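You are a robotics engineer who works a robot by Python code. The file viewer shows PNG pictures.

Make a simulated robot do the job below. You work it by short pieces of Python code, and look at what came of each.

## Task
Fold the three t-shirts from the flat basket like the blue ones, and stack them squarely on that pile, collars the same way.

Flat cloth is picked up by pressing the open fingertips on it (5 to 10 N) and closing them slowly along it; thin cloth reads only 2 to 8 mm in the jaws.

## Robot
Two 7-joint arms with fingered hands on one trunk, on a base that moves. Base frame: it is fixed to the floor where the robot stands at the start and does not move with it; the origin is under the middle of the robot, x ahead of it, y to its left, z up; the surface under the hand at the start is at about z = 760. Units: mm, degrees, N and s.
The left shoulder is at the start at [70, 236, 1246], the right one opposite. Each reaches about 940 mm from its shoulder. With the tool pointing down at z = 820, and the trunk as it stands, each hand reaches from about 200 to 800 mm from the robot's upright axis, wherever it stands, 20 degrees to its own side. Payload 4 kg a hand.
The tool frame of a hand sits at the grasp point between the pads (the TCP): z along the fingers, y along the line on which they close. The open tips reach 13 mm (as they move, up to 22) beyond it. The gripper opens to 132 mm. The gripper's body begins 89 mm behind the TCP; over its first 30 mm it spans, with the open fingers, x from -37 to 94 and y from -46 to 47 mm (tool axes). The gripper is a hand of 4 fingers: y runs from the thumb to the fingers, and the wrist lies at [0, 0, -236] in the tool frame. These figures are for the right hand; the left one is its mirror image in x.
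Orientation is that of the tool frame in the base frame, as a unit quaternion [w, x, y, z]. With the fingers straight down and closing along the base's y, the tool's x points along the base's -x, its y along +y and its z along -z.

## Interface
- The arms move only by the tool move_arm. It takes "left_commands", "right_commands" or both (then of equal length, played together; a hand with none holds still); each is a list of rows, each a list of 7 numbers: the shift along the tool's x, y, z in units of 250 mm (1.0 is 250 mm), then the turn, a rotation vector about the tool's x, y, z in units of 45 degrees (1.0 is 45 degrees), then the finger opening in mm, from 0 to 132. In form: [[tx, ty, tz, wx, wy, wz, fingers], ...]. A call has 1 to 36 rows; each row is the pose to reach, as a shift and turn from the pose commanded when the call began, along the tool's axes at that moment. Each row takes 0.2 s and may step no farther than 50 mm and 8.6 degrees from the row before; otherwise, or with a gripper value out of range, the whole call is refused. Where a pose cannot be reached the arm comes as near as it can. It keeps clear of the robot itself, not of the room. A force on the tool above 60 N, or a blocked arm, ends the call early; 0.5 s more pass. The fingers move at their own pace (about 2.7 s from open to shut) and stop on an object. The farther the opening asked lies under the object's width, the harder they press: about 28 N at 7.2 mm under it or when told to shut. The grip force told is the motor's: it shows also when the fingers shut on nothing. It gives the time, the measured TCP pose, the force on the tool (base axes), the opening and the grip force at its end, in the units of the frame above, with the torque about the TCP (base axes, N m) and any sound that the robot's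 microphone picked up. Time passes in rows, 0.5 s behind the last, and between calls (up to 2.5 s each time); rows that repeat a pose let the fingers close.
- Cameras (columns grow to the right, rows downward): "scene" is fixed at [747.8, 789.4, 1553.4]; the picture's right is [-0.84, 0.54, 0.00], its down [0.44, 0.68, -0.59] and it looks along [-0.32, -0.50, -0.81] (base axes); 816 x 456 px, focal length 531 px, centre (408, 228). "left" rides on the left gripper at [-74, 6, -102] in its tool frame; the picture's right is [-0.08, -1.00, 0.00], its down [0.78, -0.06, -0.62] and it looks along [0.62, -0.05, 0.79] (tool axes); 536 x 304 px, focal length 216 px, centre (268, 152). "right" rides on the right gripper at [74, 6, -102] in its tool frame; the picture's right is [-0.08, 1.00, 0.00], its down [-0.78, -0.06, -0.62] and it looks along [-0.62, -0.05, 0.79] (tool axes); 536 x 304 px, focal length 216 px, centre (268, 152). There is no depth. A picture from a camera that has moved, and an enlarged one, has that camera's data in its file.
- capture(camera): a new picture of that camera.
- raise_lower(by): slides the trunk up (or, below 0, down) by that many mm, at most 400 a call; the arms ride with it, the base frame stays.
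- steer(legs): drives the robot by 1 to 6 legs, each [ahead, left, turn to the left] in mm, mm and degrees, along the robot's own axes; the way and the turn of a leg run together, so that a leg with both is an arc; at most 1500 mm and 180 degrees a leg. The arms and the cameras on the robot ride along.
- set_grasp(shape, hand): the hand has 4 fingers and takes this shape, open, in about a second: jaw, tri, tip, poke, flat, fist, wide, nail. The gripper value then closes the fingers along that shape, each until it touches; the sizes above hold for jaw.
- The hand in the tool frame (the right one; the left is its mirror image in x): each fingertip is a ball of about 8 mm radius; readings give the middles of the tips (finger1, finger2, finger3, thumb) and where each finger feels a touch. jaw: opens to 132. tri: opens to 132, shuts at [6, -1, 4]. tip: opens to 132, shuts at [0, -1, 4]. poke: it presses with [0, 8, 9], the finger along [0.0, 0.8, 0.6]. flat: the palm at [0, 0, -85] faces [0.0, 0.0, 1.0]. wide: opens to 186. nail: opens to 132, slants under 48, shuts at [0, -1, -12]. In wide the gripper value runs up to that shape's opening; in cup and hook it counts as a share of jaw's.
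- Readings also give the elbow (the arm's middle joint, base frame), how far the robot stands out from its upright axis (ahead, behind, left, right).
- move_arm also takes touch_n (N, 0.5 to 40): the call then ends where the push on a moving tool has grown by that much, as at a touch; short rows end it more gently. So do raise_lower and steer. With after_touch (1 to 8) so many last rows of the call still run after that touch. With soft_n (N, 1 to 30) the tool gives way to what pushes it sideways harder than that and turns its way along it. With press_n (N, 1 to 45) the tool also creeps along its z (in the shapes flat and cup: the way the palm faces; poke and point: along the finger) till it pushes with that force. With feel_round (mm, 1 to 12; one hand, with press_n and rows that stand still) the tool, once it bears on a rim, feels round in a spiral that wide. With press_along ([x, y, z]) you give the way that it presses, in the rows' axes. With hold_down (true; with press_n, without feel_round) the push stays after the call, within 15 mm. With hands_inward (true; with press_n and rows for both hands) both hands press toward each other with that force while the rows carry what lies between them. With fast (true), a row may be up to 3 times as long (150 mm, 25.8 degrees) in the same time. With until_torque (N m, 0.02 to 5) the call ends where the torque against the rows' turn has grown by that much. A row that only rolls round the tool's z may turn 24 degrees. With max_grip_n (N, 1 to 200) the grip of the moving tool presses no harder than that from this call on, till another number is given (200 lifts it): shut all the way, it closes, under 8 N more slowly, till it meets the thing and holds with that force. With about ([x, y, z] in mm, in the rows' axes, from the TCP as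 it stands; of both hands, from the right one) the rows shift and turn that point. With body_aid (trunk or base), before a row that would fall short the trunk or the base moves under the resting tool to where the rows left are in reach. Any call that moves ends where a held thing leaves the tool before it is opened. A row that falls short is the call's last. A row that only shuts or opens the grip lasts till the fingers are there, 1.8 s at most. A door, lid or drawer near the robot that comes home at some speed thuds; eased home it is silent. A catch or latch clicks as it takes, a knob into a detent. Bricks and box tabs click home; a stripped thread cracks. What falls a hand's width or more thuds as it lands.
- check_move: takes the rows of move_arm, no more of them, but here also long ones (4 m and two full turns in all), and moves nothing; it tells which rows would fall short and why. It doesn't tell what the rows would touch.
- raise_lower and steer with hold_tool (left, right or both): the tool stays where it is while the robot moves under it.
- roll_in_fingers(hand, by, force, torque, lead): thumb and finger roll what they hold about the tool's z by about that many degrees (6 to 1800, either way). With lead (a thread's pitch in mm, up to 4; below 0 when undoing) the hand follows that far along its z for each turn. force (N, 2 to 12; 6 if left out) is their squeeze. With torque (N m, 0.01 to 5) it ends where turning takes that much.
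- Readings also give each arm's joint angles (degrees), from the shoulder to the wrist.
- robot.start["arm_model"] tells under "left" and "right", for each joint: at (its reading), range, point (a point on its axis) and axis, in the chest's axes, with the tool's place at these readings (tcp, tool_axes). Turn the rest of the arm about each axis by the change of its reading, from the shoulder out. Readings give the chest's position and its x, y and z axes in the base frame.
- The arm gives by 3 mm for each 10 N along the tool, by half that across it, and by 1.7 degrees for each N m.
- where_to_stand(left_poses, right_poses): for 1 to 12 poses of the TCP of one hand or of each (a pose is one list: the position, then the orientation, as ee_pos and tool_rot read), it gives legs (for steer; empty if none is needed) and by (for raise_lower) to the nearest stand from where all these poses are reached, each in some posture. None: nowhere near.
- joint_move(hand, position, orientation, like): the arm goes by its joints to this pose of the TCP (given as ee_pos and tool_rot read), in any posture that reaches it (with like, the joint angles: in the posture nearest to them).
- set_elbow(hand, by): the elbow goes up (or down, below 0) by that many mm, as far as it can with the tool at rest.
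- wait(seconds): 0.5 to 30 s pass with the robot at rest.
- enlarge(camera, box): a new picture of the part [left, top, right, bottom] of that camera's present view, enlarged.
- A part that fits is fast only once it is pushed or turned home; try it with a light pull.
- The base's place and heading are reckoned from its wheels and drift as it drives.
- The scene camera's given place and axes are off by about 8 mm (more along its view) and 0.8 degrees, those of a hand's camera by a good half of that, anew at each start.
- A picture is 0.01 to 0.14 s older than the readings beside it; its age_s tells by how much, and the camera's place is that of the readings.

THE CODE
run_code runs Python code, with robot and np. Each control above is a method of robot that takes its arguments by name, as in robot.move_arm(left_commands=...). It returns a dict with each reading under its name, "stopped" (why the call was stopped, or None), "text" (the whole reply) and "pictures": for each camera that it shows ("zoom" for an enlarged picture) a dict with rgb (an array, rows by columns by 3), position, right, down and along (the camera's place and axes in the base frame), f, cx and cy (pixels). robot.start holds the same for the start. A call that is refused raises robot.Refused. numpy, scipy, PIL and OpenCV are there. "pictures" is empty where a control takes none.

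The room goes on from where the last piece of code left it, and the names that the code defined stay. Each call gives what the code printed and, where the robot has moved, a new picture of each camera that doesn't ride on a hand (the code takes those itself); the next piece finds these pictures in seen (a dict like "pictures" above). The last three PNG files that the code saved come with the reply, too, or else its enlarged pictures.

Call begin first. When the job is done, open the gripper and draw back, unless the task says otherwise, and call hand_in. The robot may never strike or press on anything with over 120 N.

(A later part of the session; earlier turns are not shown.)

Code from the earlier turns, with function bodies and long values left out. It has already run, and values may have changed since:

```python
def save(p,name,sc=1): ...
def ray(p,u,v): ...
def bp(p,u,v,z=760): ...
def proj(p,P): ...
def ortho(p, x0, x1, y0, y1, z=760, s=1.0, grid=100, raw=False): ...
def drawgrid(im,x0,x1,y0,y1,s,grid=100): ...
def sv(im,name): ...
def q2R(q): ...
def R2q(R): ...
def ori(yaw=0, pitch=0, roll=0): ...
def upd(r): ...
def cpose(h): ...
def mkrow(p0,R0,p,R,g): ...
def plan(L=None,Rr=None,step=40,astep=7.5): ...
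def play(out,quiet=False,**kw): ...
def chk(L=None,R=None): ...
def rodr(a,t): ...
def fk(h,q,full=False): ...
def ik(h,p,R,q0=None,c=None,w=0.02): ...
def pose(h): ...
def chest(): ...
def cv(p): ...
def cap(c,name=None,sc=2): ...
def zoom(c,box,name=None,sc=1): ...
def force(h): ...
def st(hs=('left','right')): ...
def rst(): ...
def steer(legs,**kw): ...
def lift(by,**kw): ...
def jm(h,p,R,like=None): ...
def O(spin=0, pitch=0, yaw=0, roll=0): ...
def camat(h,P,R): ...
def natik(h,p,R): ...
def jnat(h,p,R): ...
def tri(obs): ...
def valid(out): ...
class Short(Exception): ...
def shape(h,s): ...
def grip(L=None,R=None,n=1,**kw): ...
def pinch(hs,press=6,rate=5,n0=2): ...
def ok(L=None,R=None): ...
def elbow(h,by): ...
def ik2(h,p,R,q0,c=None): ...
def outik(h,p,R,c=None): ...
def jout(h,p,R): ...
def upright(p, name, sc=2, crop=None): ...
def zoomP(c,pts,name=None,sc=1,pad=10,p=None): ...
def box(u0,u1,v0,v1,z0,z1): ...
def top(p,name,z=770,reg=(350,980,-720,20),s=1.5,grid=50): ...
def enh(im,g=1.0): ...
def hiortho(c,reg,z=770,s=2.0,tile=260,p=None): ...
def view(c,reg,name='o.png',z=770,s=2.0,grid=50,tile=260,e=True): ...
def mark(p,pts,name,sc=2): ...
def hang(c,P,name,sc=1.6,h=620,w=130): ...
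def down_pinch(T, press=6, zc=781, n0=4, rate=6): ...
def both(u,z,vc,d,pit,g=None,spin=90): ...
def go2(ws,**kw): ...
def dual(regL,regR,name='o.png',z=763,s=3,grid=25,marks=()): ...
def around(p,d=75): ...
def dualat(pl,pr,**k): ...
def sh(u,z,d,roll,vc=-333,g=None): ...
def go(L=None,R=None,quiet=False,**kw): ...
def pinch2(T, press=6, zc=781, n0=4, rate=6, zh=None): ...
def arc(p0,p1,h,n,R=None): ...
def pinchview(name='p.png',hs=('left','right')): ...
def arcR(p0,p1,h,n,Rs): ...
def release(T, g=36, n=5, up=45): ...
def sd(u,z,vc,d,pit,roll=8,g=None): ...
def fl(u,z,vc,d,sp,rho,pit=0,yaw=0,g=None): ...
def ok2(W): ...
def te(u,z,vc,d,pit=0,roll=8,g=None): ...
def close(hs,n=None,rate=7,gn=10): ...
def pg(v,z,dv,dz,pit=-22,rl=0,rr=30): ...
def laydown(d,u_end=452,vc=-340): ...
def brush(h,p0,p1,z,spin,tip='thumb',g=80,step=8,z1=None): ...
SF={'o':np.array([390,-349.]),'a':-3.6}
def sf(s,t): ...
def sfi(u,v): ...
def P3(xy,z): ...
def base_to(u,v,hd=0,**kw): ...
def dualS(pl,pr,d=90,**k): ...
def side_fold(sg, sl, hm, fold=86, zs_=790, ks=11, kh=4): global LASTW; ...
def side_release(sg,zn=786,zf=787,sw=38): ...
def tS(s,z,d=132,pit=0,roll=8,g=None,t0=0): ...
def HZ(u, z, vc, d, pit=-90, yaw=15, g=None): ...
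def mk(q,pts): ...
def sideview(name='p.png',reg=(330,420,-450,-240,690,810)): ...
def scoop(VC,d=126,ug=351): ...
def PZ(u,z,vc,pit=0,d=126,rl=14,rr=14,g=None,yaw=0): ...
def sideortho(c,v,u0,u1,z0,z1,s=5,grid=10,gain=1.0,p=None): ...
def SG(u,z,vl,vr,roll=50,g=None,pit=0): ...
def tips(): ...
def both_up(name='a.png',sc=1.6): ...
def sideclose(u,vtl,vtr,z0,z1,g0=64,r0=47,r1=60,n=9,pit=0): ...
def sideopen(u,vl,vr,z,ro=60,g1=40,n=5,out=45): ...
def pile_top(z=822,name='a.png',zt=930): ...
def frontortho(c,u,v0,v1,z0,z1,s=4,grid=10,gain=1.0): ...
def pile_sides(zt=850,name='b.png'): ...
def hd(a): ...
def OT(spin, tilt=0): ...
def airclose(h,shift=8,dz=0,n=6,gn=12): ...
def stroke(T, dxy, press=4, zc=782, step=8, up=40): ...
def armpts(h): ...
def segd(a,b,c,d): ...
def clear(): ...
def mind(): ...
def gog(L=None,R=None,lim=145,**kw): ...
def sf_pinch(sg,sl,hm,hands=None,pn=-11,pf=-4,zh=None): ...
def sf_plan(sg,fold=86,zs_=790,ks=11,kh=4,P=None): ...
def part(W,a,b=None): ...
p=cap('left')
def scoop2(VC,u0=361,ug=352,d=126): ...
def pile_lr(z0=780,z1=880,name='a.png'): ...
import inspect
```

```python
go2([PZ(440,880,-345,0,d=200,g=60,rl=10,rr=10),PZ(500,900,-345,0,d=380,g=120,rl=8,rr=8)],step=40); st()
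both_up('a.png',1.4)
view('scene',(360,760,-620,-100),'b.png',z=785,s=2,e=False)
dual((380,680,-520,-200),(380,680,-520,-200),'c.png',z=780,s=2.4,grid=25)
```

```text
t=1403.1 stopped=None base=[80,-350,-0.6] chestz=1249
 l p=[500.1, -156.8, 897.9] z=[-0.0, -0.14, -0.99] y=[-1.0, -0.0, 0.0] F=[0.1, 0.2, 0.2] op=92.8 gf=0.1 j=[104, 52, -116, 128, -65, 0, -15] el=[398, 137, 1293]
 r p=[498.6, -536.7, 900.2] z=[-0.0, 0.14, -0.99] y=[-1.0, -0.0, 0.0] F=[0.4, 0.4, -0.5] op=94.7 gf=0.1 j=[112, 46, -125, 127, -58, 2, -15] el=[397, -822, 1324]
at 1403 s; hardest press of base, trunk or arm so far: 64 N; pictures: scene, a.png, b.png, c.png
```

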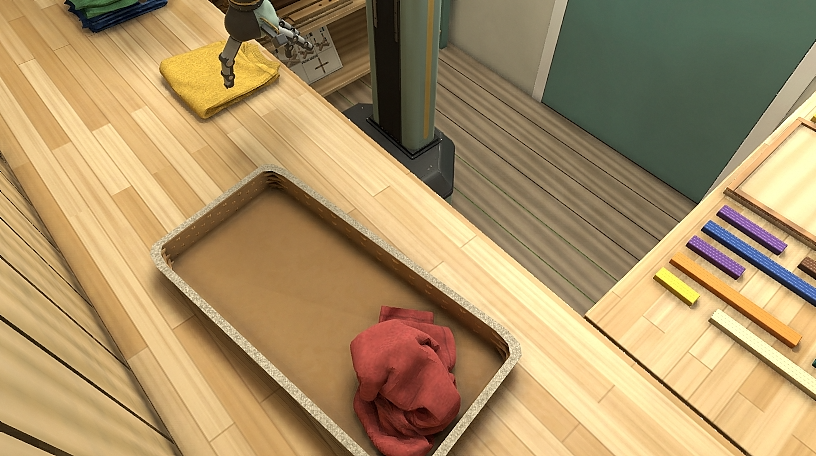

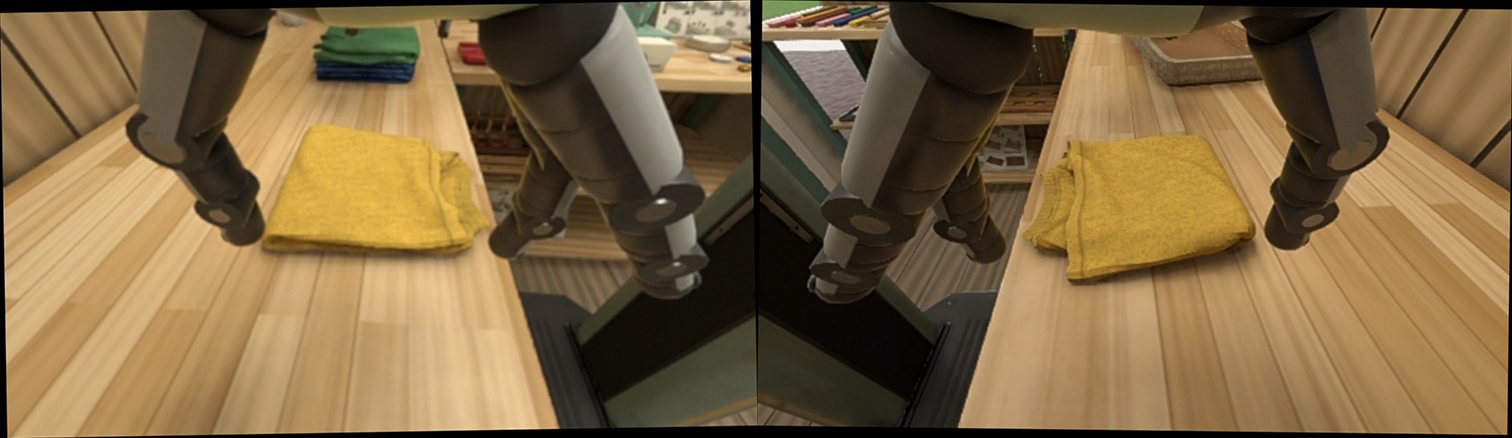

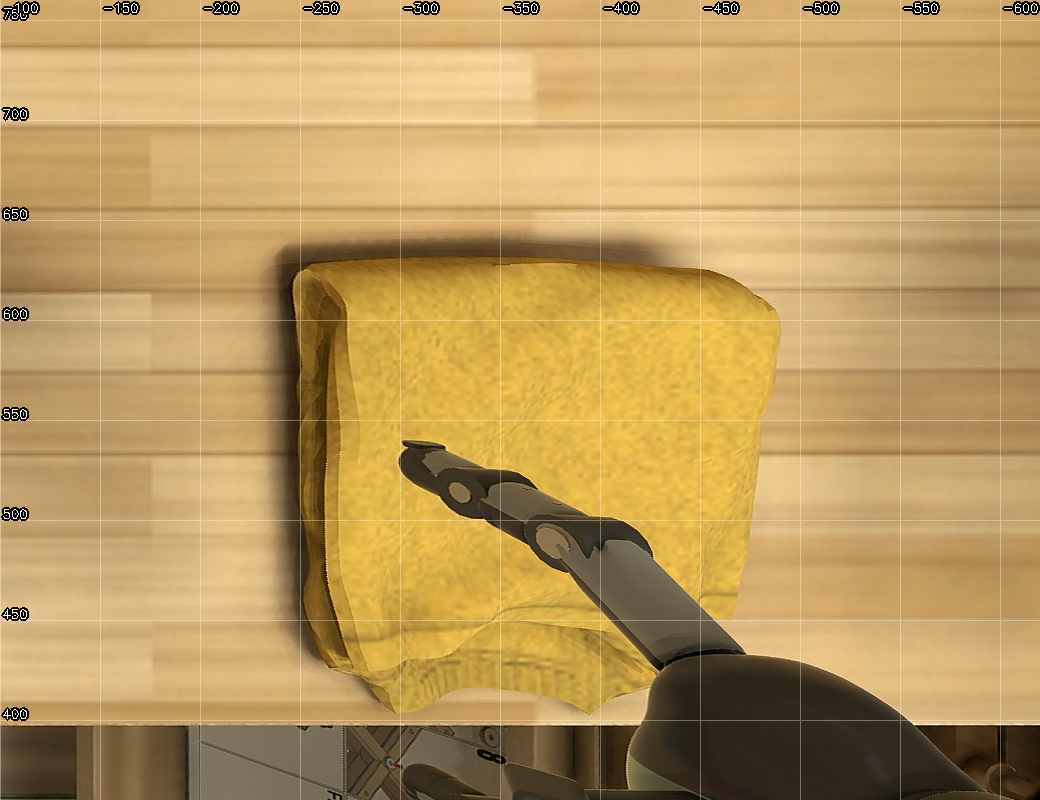

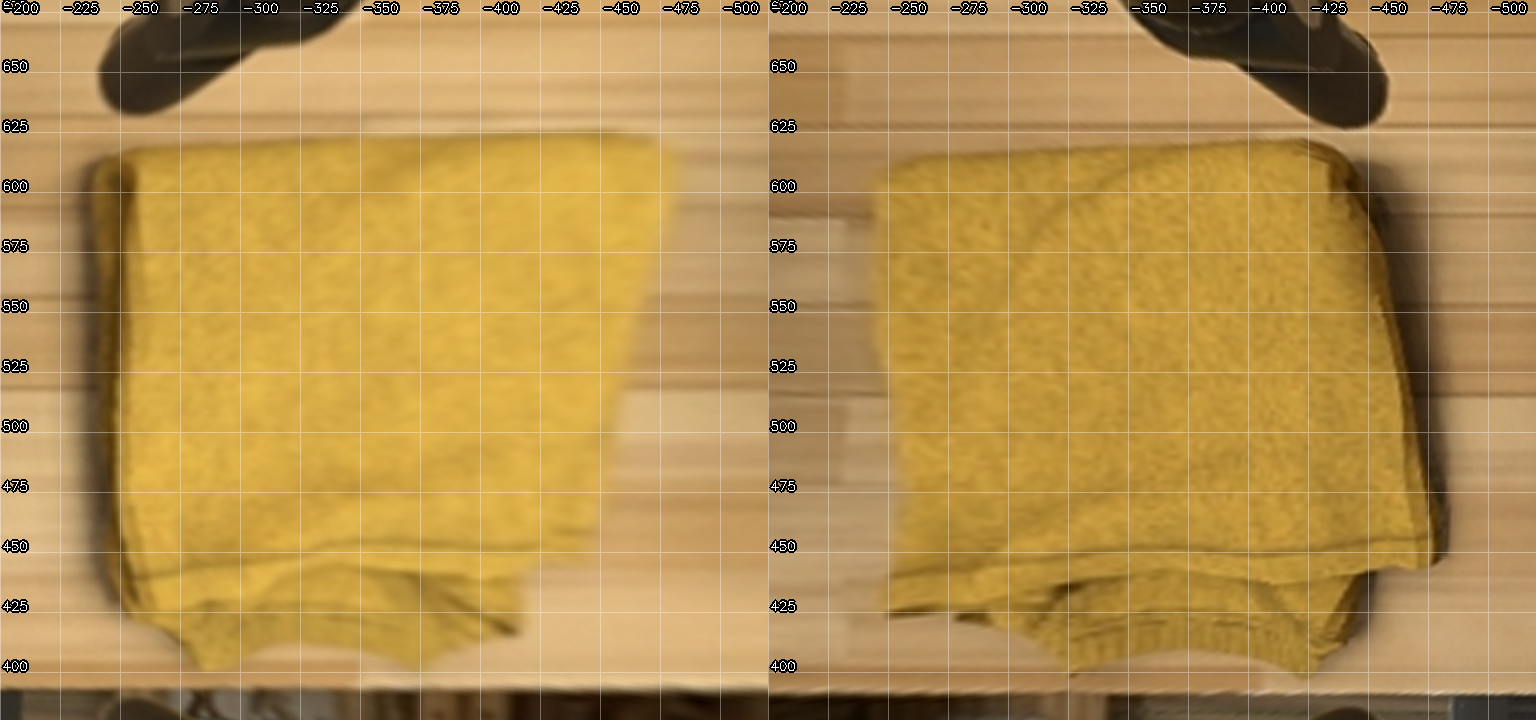

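```python
TL=([459,-288],O(90,0,0,roll=-10),36,[0,0]); TR=([469,-418],O(90,0,0,roll=10),36,[0,0])
pinch2({'left':TL,'right':TR},press=5,zc=798,n0=5,zh=830); print(mind())
pl=pose('left')[0]; pr=pose('right')[0]
go(L=[(pl+[3,0,20],TL[1],0),(pl+[10,0,45],TL[1],0)],R=[(pr+[3,0,20],TR[1],0),(pr+[10,0,45],TR[1],0)],step=12); st()
both_up('a.png',1.4)
view('scene',(360,760,-620,-100),'b.png',z=785,s=2,e=False)
```

```text
!! left off by 6.4 0.3
STOP: None []
left pinched at [ 458.5 -291.   779.9] op 8.7 F [1.1 1.1 5.2]
right pinched at [ 467.8 -415.6  779. ] op 9.7 F [ 1.  -0.6  4.9]
204
t=1415.0 stopped=None base=[80,-350,-0.6] chestz=1250
 l p=[469.3, -290.4, 823.7] z=[-0.0, -0.17, -0.99] y=[-1.0, -0.0, 0.0] F=[0.3, -0.2, 0.5] op=8.6 gf=15.1 j=[90, 29, -114, 122, -59, -13, -1] el=[476, 26, 1240]
 r p=[478.2, -415.5, 821.8] z=[-0.01, 0.18, -0.98] y=[-1.0, -0.01, 0.01] F=[0.8, 0.2, 0.1] op=9.4 gf=14.8 j=[96, 26, -121, 120, -52, -9, -3] el=[475, -722, 1267]
at 1416 s; hardest press of base, trunk or arm so far: 64 N; pictures: scene, a.png, b.png
```

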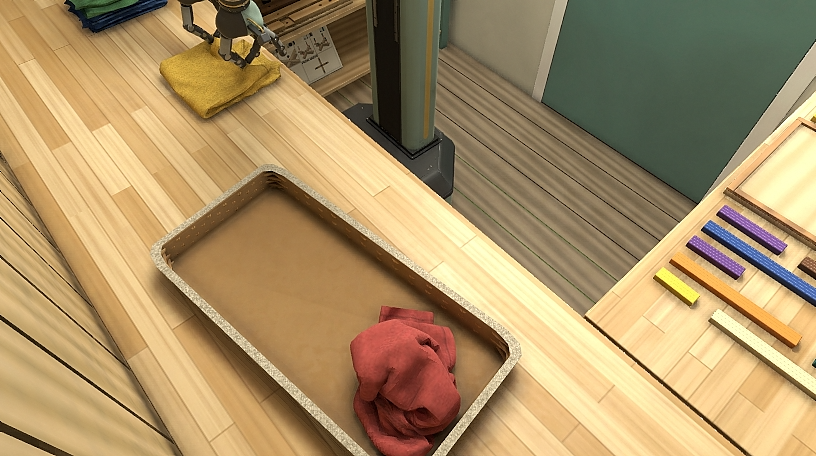

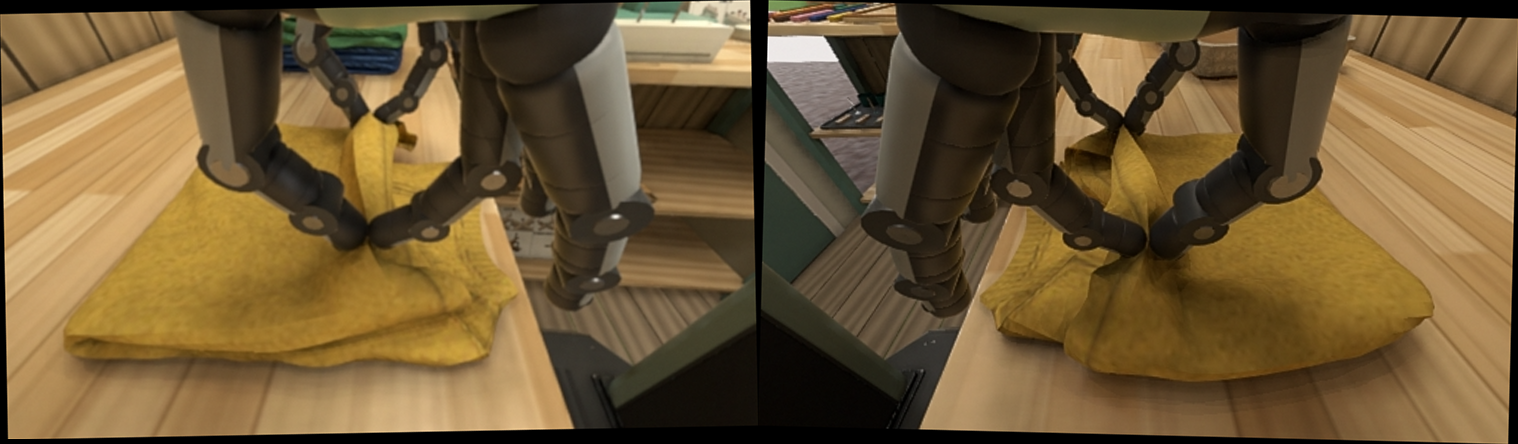

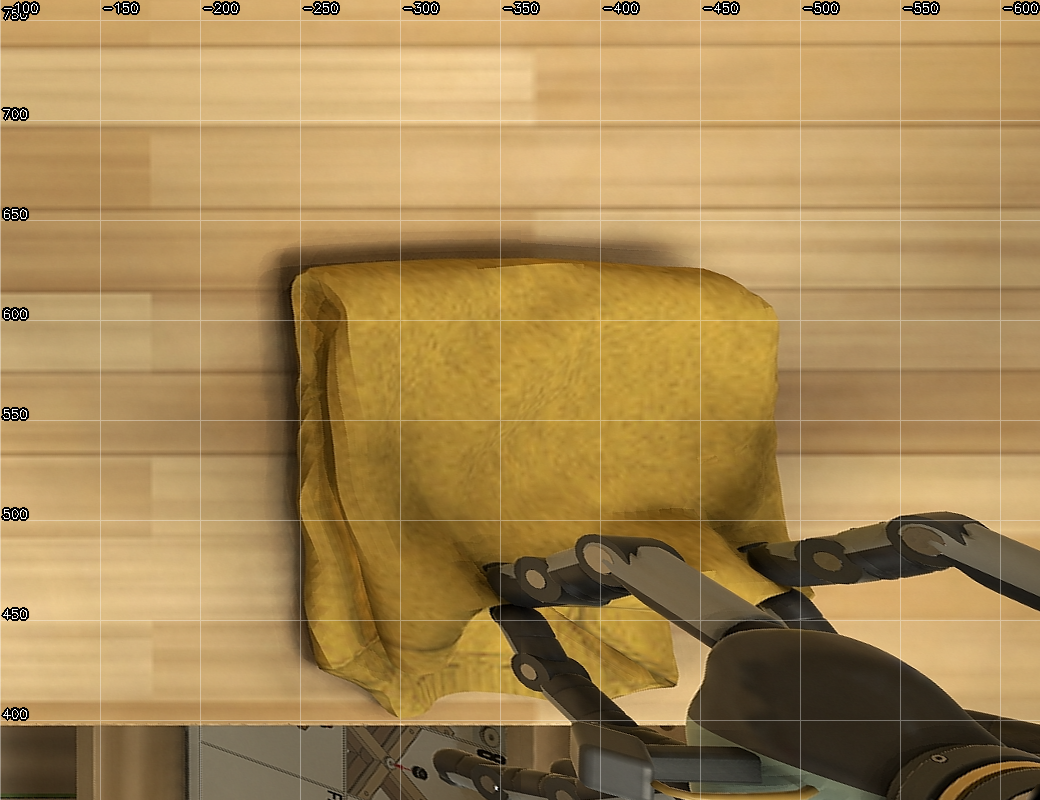

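```python
VC=-352
go2([PZ(510,865,VC,0,d=125,rl=10,rr=10,g=0),PZ(560,895,VC,0,d=125,rl=10,rr=10,g=0)],step=20)
steer([[128,0,0]]); st()
both_up('a.png',1.4)
view('scene',(360,900,-620,-100),'b.png',z=775,s=1.8,e=False)
```

```text
t=1419.2 stopped=None base=[211,-345,-0.7] chestz=1248
 l p=[688.1, -288.2, 891.5] z=[-0.01, -0.17, -0.99] y=[-1.0, -0.0, 0.01] F=[0.8, 0.2, -0.4] op=8.6 gf=15.2 j=[98, 29, -110, 110, -63, 3, -8] el=[604, 23, 1287]
 r p=[687.1, -415.5, 891.9] z=[-0.0, 0.17, -0.98] y=[-1.0, 0.01, 0.0] F=[0.3, -0.0, 0.5] op=9.4 gf=15.1 j=[104, 26, -117, 110, -56, 6, -8] el=[596, -717, 1311]
at 1419 s; hardest press of base, trunk or arm so far: 64 N; pictures: scene, a.png, b.png
```

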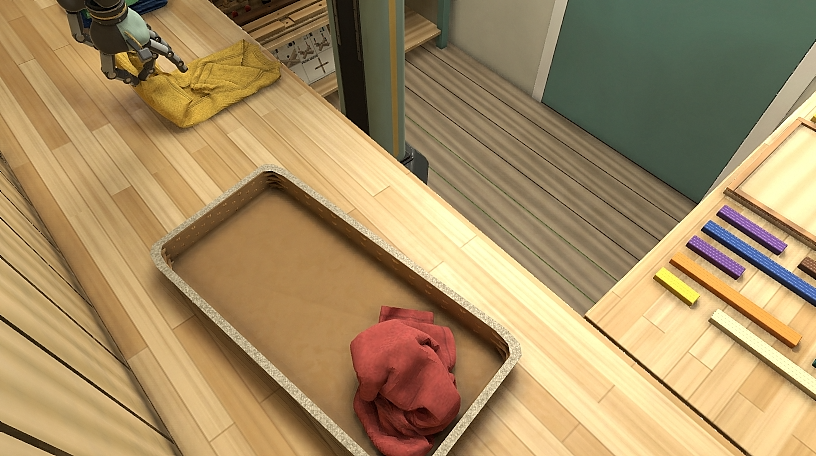

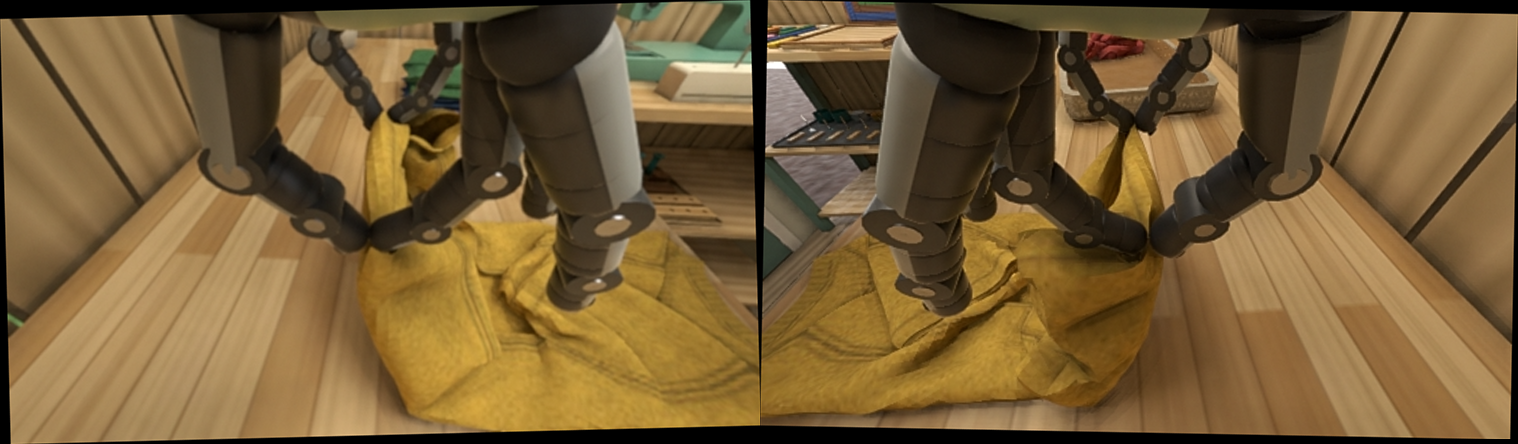

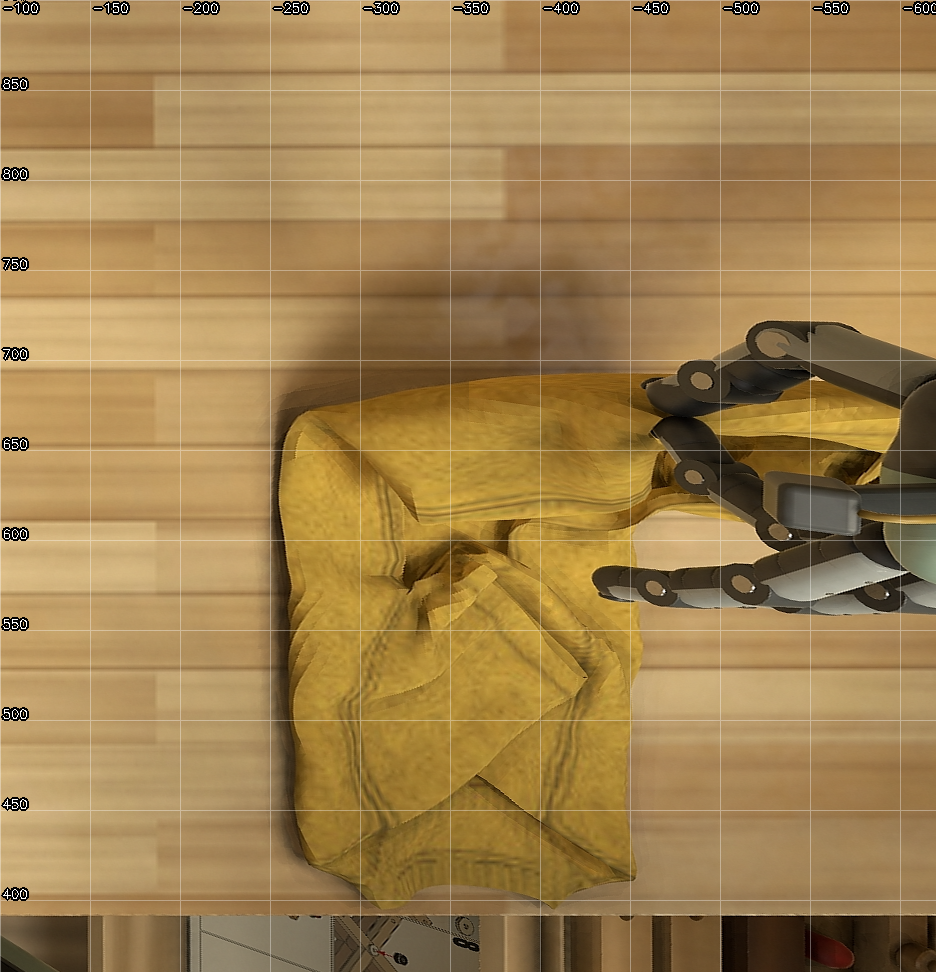

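```python
go2([PZ(745,868,VC,-4,d=125,rl=10,rr=10,g=0),PZ(795,825,VC,-8,d=125,rl=10,rr=10,g=0),PZ(825,795,VC,-10,d=125,rl=10,rr=10,g=0),PZ(832,786,VC,-10,d=125,rl=10,rr=10,g=0)],step=18)
release({'left':[22,0],'right':[22,0]},g=36,up=60)
go2([PZ(740,930,VC,0,d=400,g=120,rl=8,rr=8)],step=40); st()
view('scene',(360,900,-620,-100),'b.png',z=768,s=1.9,e=False)
dual((560,900,-520,-180),(560,900,-520,-180),'c.png',z=768,s=2.2,grid=25)
```

```text
t=1426.9 stopped=None base=[211,-345,-0.7] chestz=1256
 l p=[737.3, -153.8, 931.2] z=[0.01, -0.14, -0.99] y=[-1.0, -0.01, -0.0] F=[-0.0, 0.4, -0.1] op=119.6 gf=0.0 j=[104, 44, -112, 106, -69, 10, -28] el=[551, 107, 1311]
 r p=[740.2, -550.8, 930.0] z=[0.0, 0.14, -0.99] y=[-1.0, -0.0, -0.0] F=[-0.4, -0.4, -0.2] op=118.8 gf=0.0 j=[110, 40, -122, 104, -61, 14, -27] el=[544, -791, 1339]
at 1427 s; hardest press of base, trunk or arm so far: 64 N; pictures: scene, b.png, c.png
```

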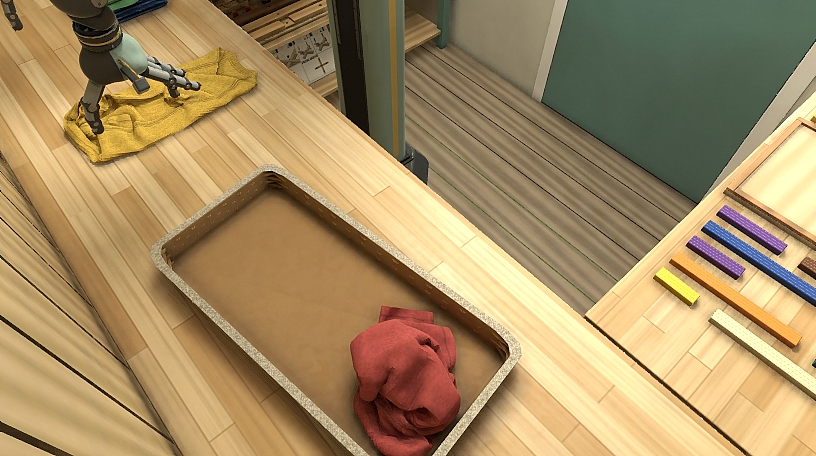

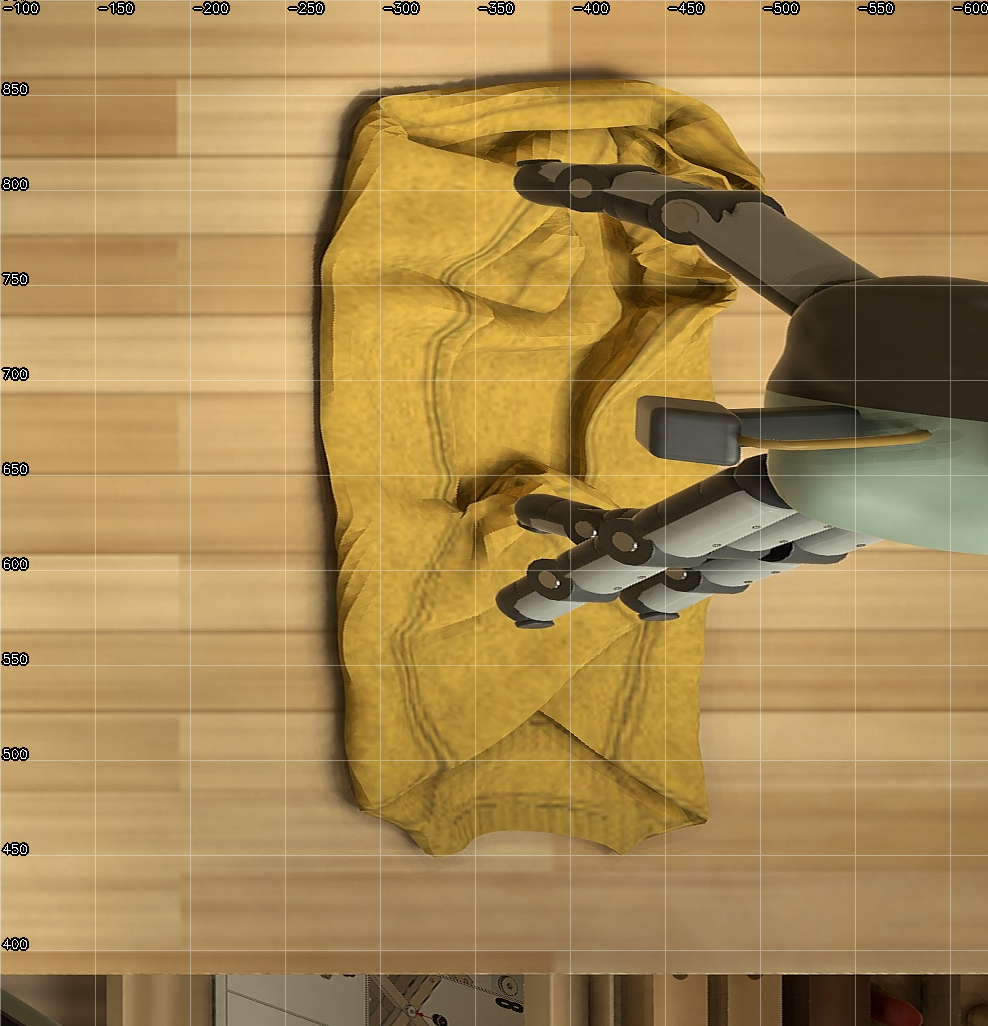

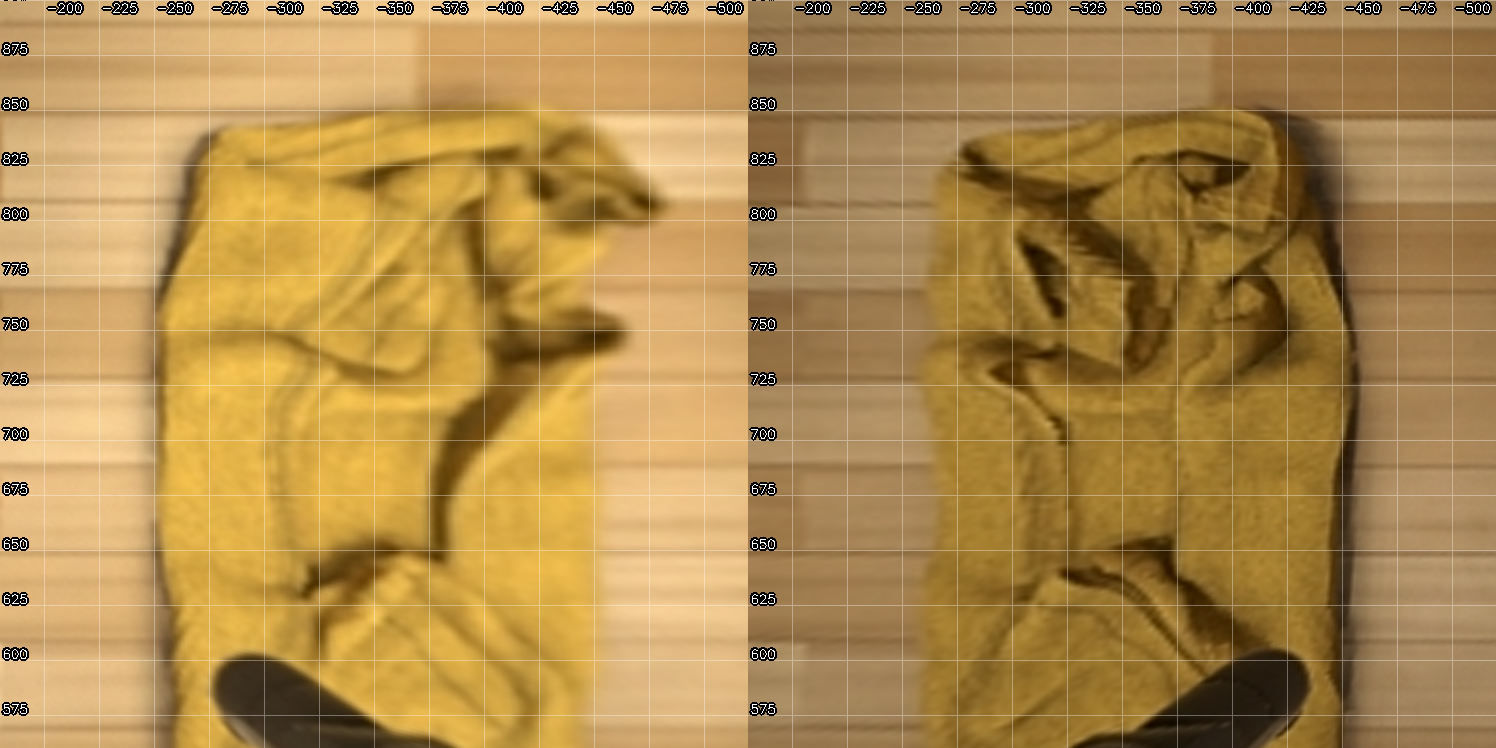

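```python
base_to(130,-350)
go2([PZ(560,900,VC,0,d=380,g=125,rl=8,rr=8)],step=40); st()
both_up('a.png',1.4)
dual((430,730,-500,-210),(430,730,-500,-210),'c.png',z=778,s=2.6,grid=25)
```

```text
t=1429.8 stopped=None base=[130,-355,-0.8] chestz=1258
 l p=[559.7, -163.8, 899.2] z=[0.0, -0.14, -0.99] y=[-1.0, -0.0, -0.0] F=[-0.2, 0.3, 0.2] op=123.7 gf=0.1 j=[100, 51, -112, 124, -67, -1, -18] el=[444, 131, 1286]
 r p=[562.5, -542.4, 902.5] z=[0.0, 0.14, -0.99] y=[-1.0, -0.0, -0.0] F=[-0.2, -0.3, -0.2] op=124.2 gf=0.1 j=[108, 46, -122, 123, -60, 3, -17] el=[447, -820, 1324]
at 1430 s; hardest press of base, trunk or arm so far: 64 N; pictures: scene, a.png, c.png
```

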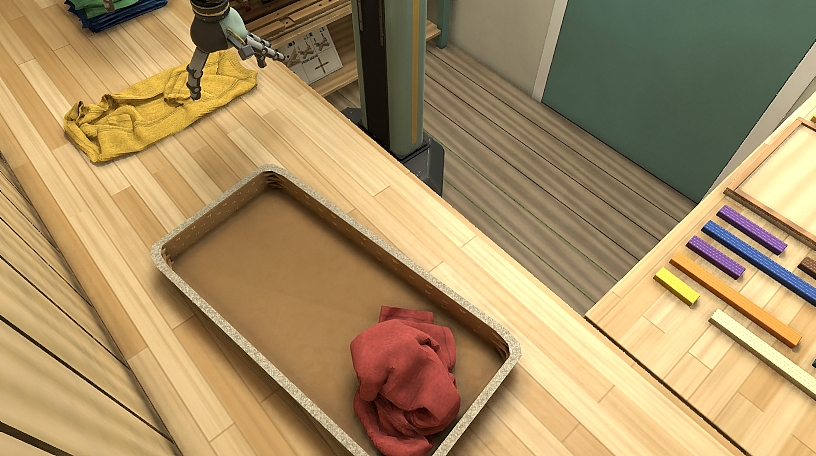

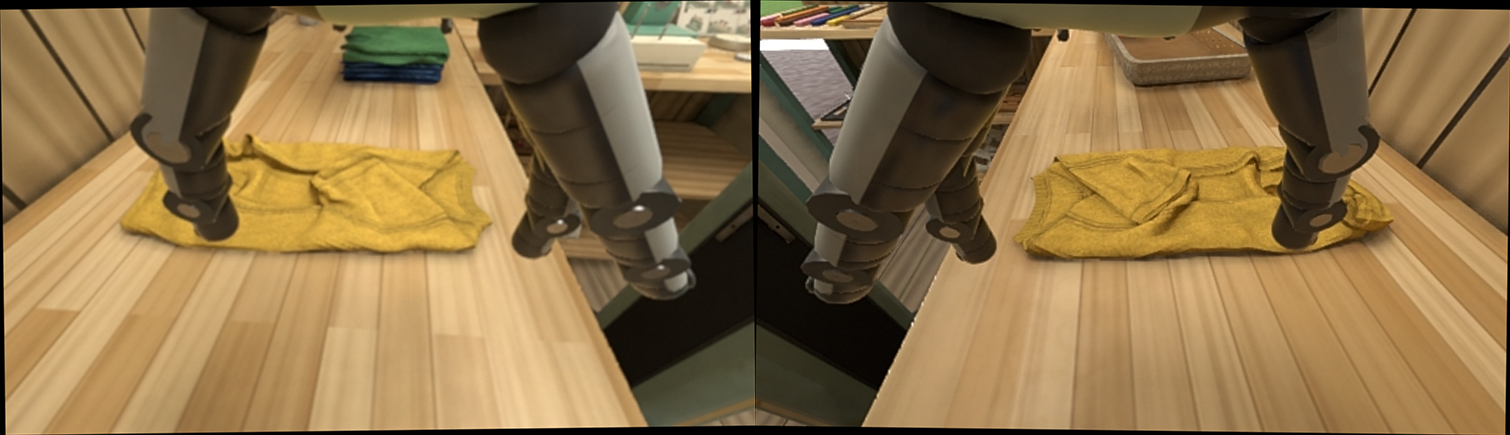

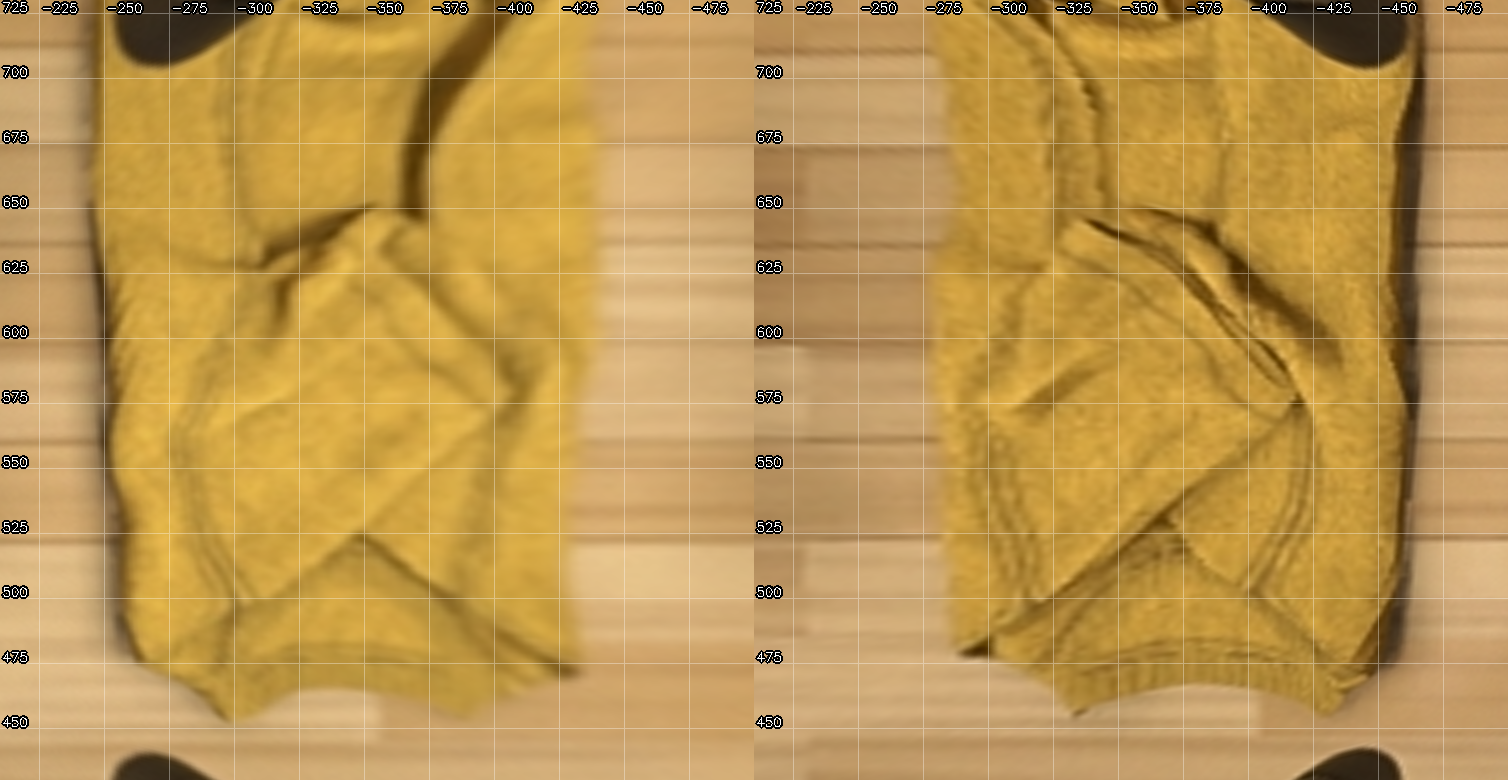

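```python
go(R=[([560,-600,920],O(90,0,0,roll=8),125)],L=[([585,-300,880],O(140,-6),60)],step=40)
pinch2({'left':([590,-372],O(180,-11),34,[0,0])},press=3.5,zc=796,n0=5,zh=830); print(mind())
p=pose('left')[0]
go(L=[(p+[0,5,25],O(180,-11),0),(p+[0,25,70],O(180,-11),0)],step=15); st()
both_up('a.png',1.4)
view('scene',(400,900,-560,-100),'b.png',z=775,s=1.9,e=False)
```

```text
left pinched at [ 591.8 -372.4  783.9] op 16.3 F [-0.3  0.1  0.3]
Traceback (most recent call last):
  File "code252", line 2, in <module>
    pinch2({'left':([590,-372],O(180,-11),34,[0,0])},press=3.5,zc=796,n0=5,zh=830); print(mind())
    ~~~~~~^^^^^^^^^^^^^^^^^^^^^^^^^^^^^^^^^^^^^^^^^^^^^^^^^^^^^^^^^^^^^^^^^^^^^^^^
  File "code50", line 14, in pinch2
    if r['stopped']: raise Short(r['stopped'])
                     ^^^^^^^^^^^^^^^^^^^^^^^^^
Short: stopped in row 8 (left hand): the held thing left the tool; the commanded pose is now the measured one
at 1438 s; hardest press of base, trunk or arm so far: 64 N; pictures: scene
```

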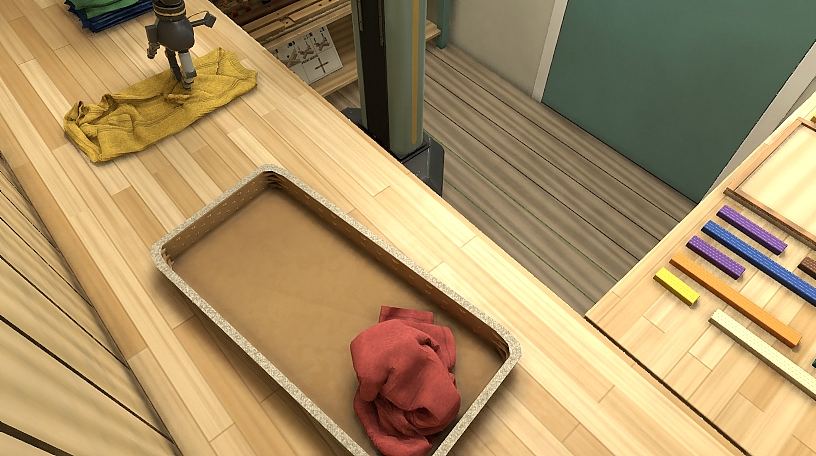

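```python
p=pose('left')[0]; R_=O(180,-11)
go(L=[(p+[0,0,-1],R_,10),(p+[0,0,-1],R_,4),(p+[0,0,-1],R_,0),(p+[0,0,-1],R_,0),(p+[0,0,-1],R_,0)],check=False)
go(L=[(p+[0,5,25],R_,0),(p+[0,25,70],R_,0)],step=15); st()
both_up('a.png',1.4)
view('scene',(400,900,-560,-100),'b.png',z=775,s=1.9,e=False)
```

```text
t=1441.3 stopped=None base=[130,-355,-0.8] chestz=1256
 l p=[590.9, -346.4, 853.8] z=[0.19, -0.0, -0.98] y=[-0.0, -1.0, 0.0] F=[-0.0, -0.3, 0.2] op=0.1 gf=14.7 j=[93, 12, -111, 108, -71, -14, 97] el=[551, -84, 1264]
 r p=[562.8, -602.7, 918.6] z=[0.0, 0.14, -0.99] y=[-1.0, -0.0, -0.0] F=[-0.2, -0.4, -0.2] op=124.2 gf=0.1 j=[114, 55, -125, 123, -63, 6, -26] el=[403, -862, 1326]
at 1444 s; hardest press of base, trunk or arm so far: 64 N; pictures: scene, a.png, b.png
```

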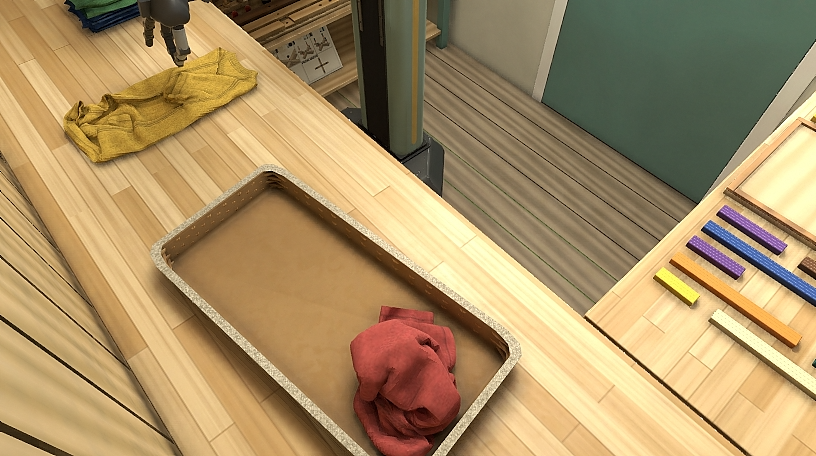

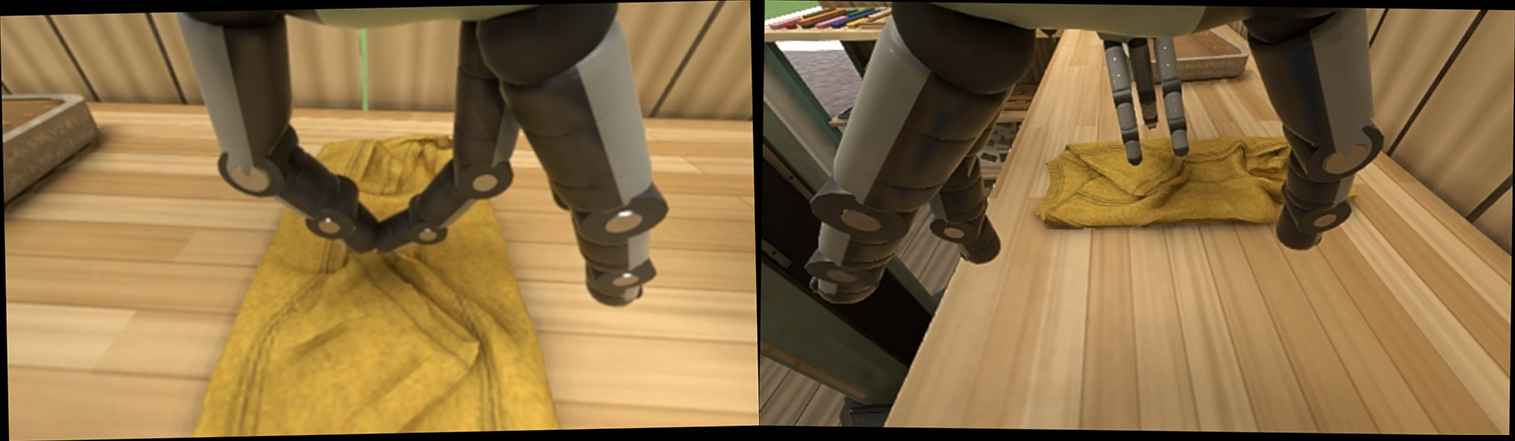

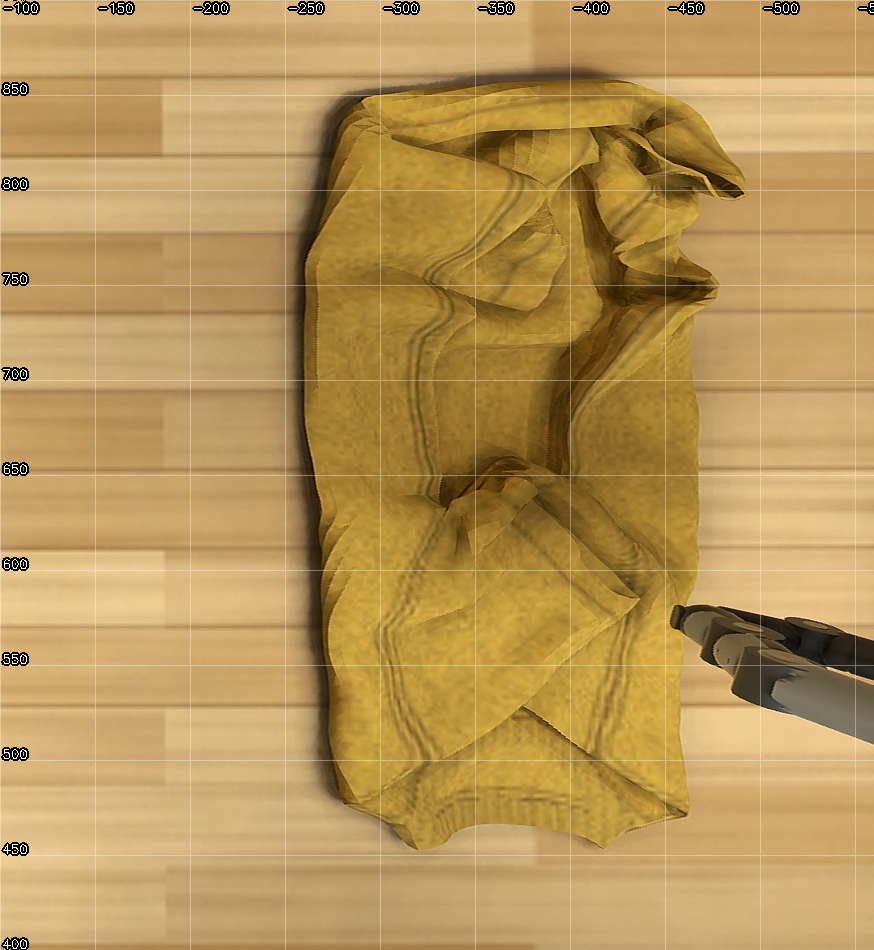

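```python
R_=O(180,-11)
go(L=[([588,-378,830],R_,36)]*3,step=30)
pinch2({'left':([588,-378],R_,36,[0,6])},press=6,zc=788,n0=5); print(mind())
p=pose('left')[0]
go(L=[(p+[0,5,25],R_,0),(p+[0,25,70],R_,0)],step=15); st()
both_up('a.png',1.4)
view('scene',(400,900,-560,-100),'b.png',z=775,s=1.9,e=False)
```

```text
left pinched at [ 590.2 -371.4  776.1] op 13.4 F [-1.8 -0.4  5.3]
246
t=1454.7 stopped=None base=[130,-355,-0.8] chestz=1256
 l p=[590.1, -346.4, 845.4] z=[0.19, 0.0, -0.98] y=[0.01, -1.0, -0.0] F=[1.1, 1.0, 0.7] op=9.3 gf=15.2 j=[92, 11, -112, 108, -70, -15, 97] el=[550, -86, 1259]
 r p=[562.9, -602.9, 918.7] z=[0.0, 0.14, -0.99] y=[-1.0, -0.0, -0.0] F=[-0.3, 0.1, 0.5] op=124.2 gf=0.0 j=[113, 55, -125, 123, -63, 6, -26] el=[400, -866, 1328]
at 1456 s; hardest press of base, trunk or arm so far: 64 N; pictures: scene, a.png, b.png
```

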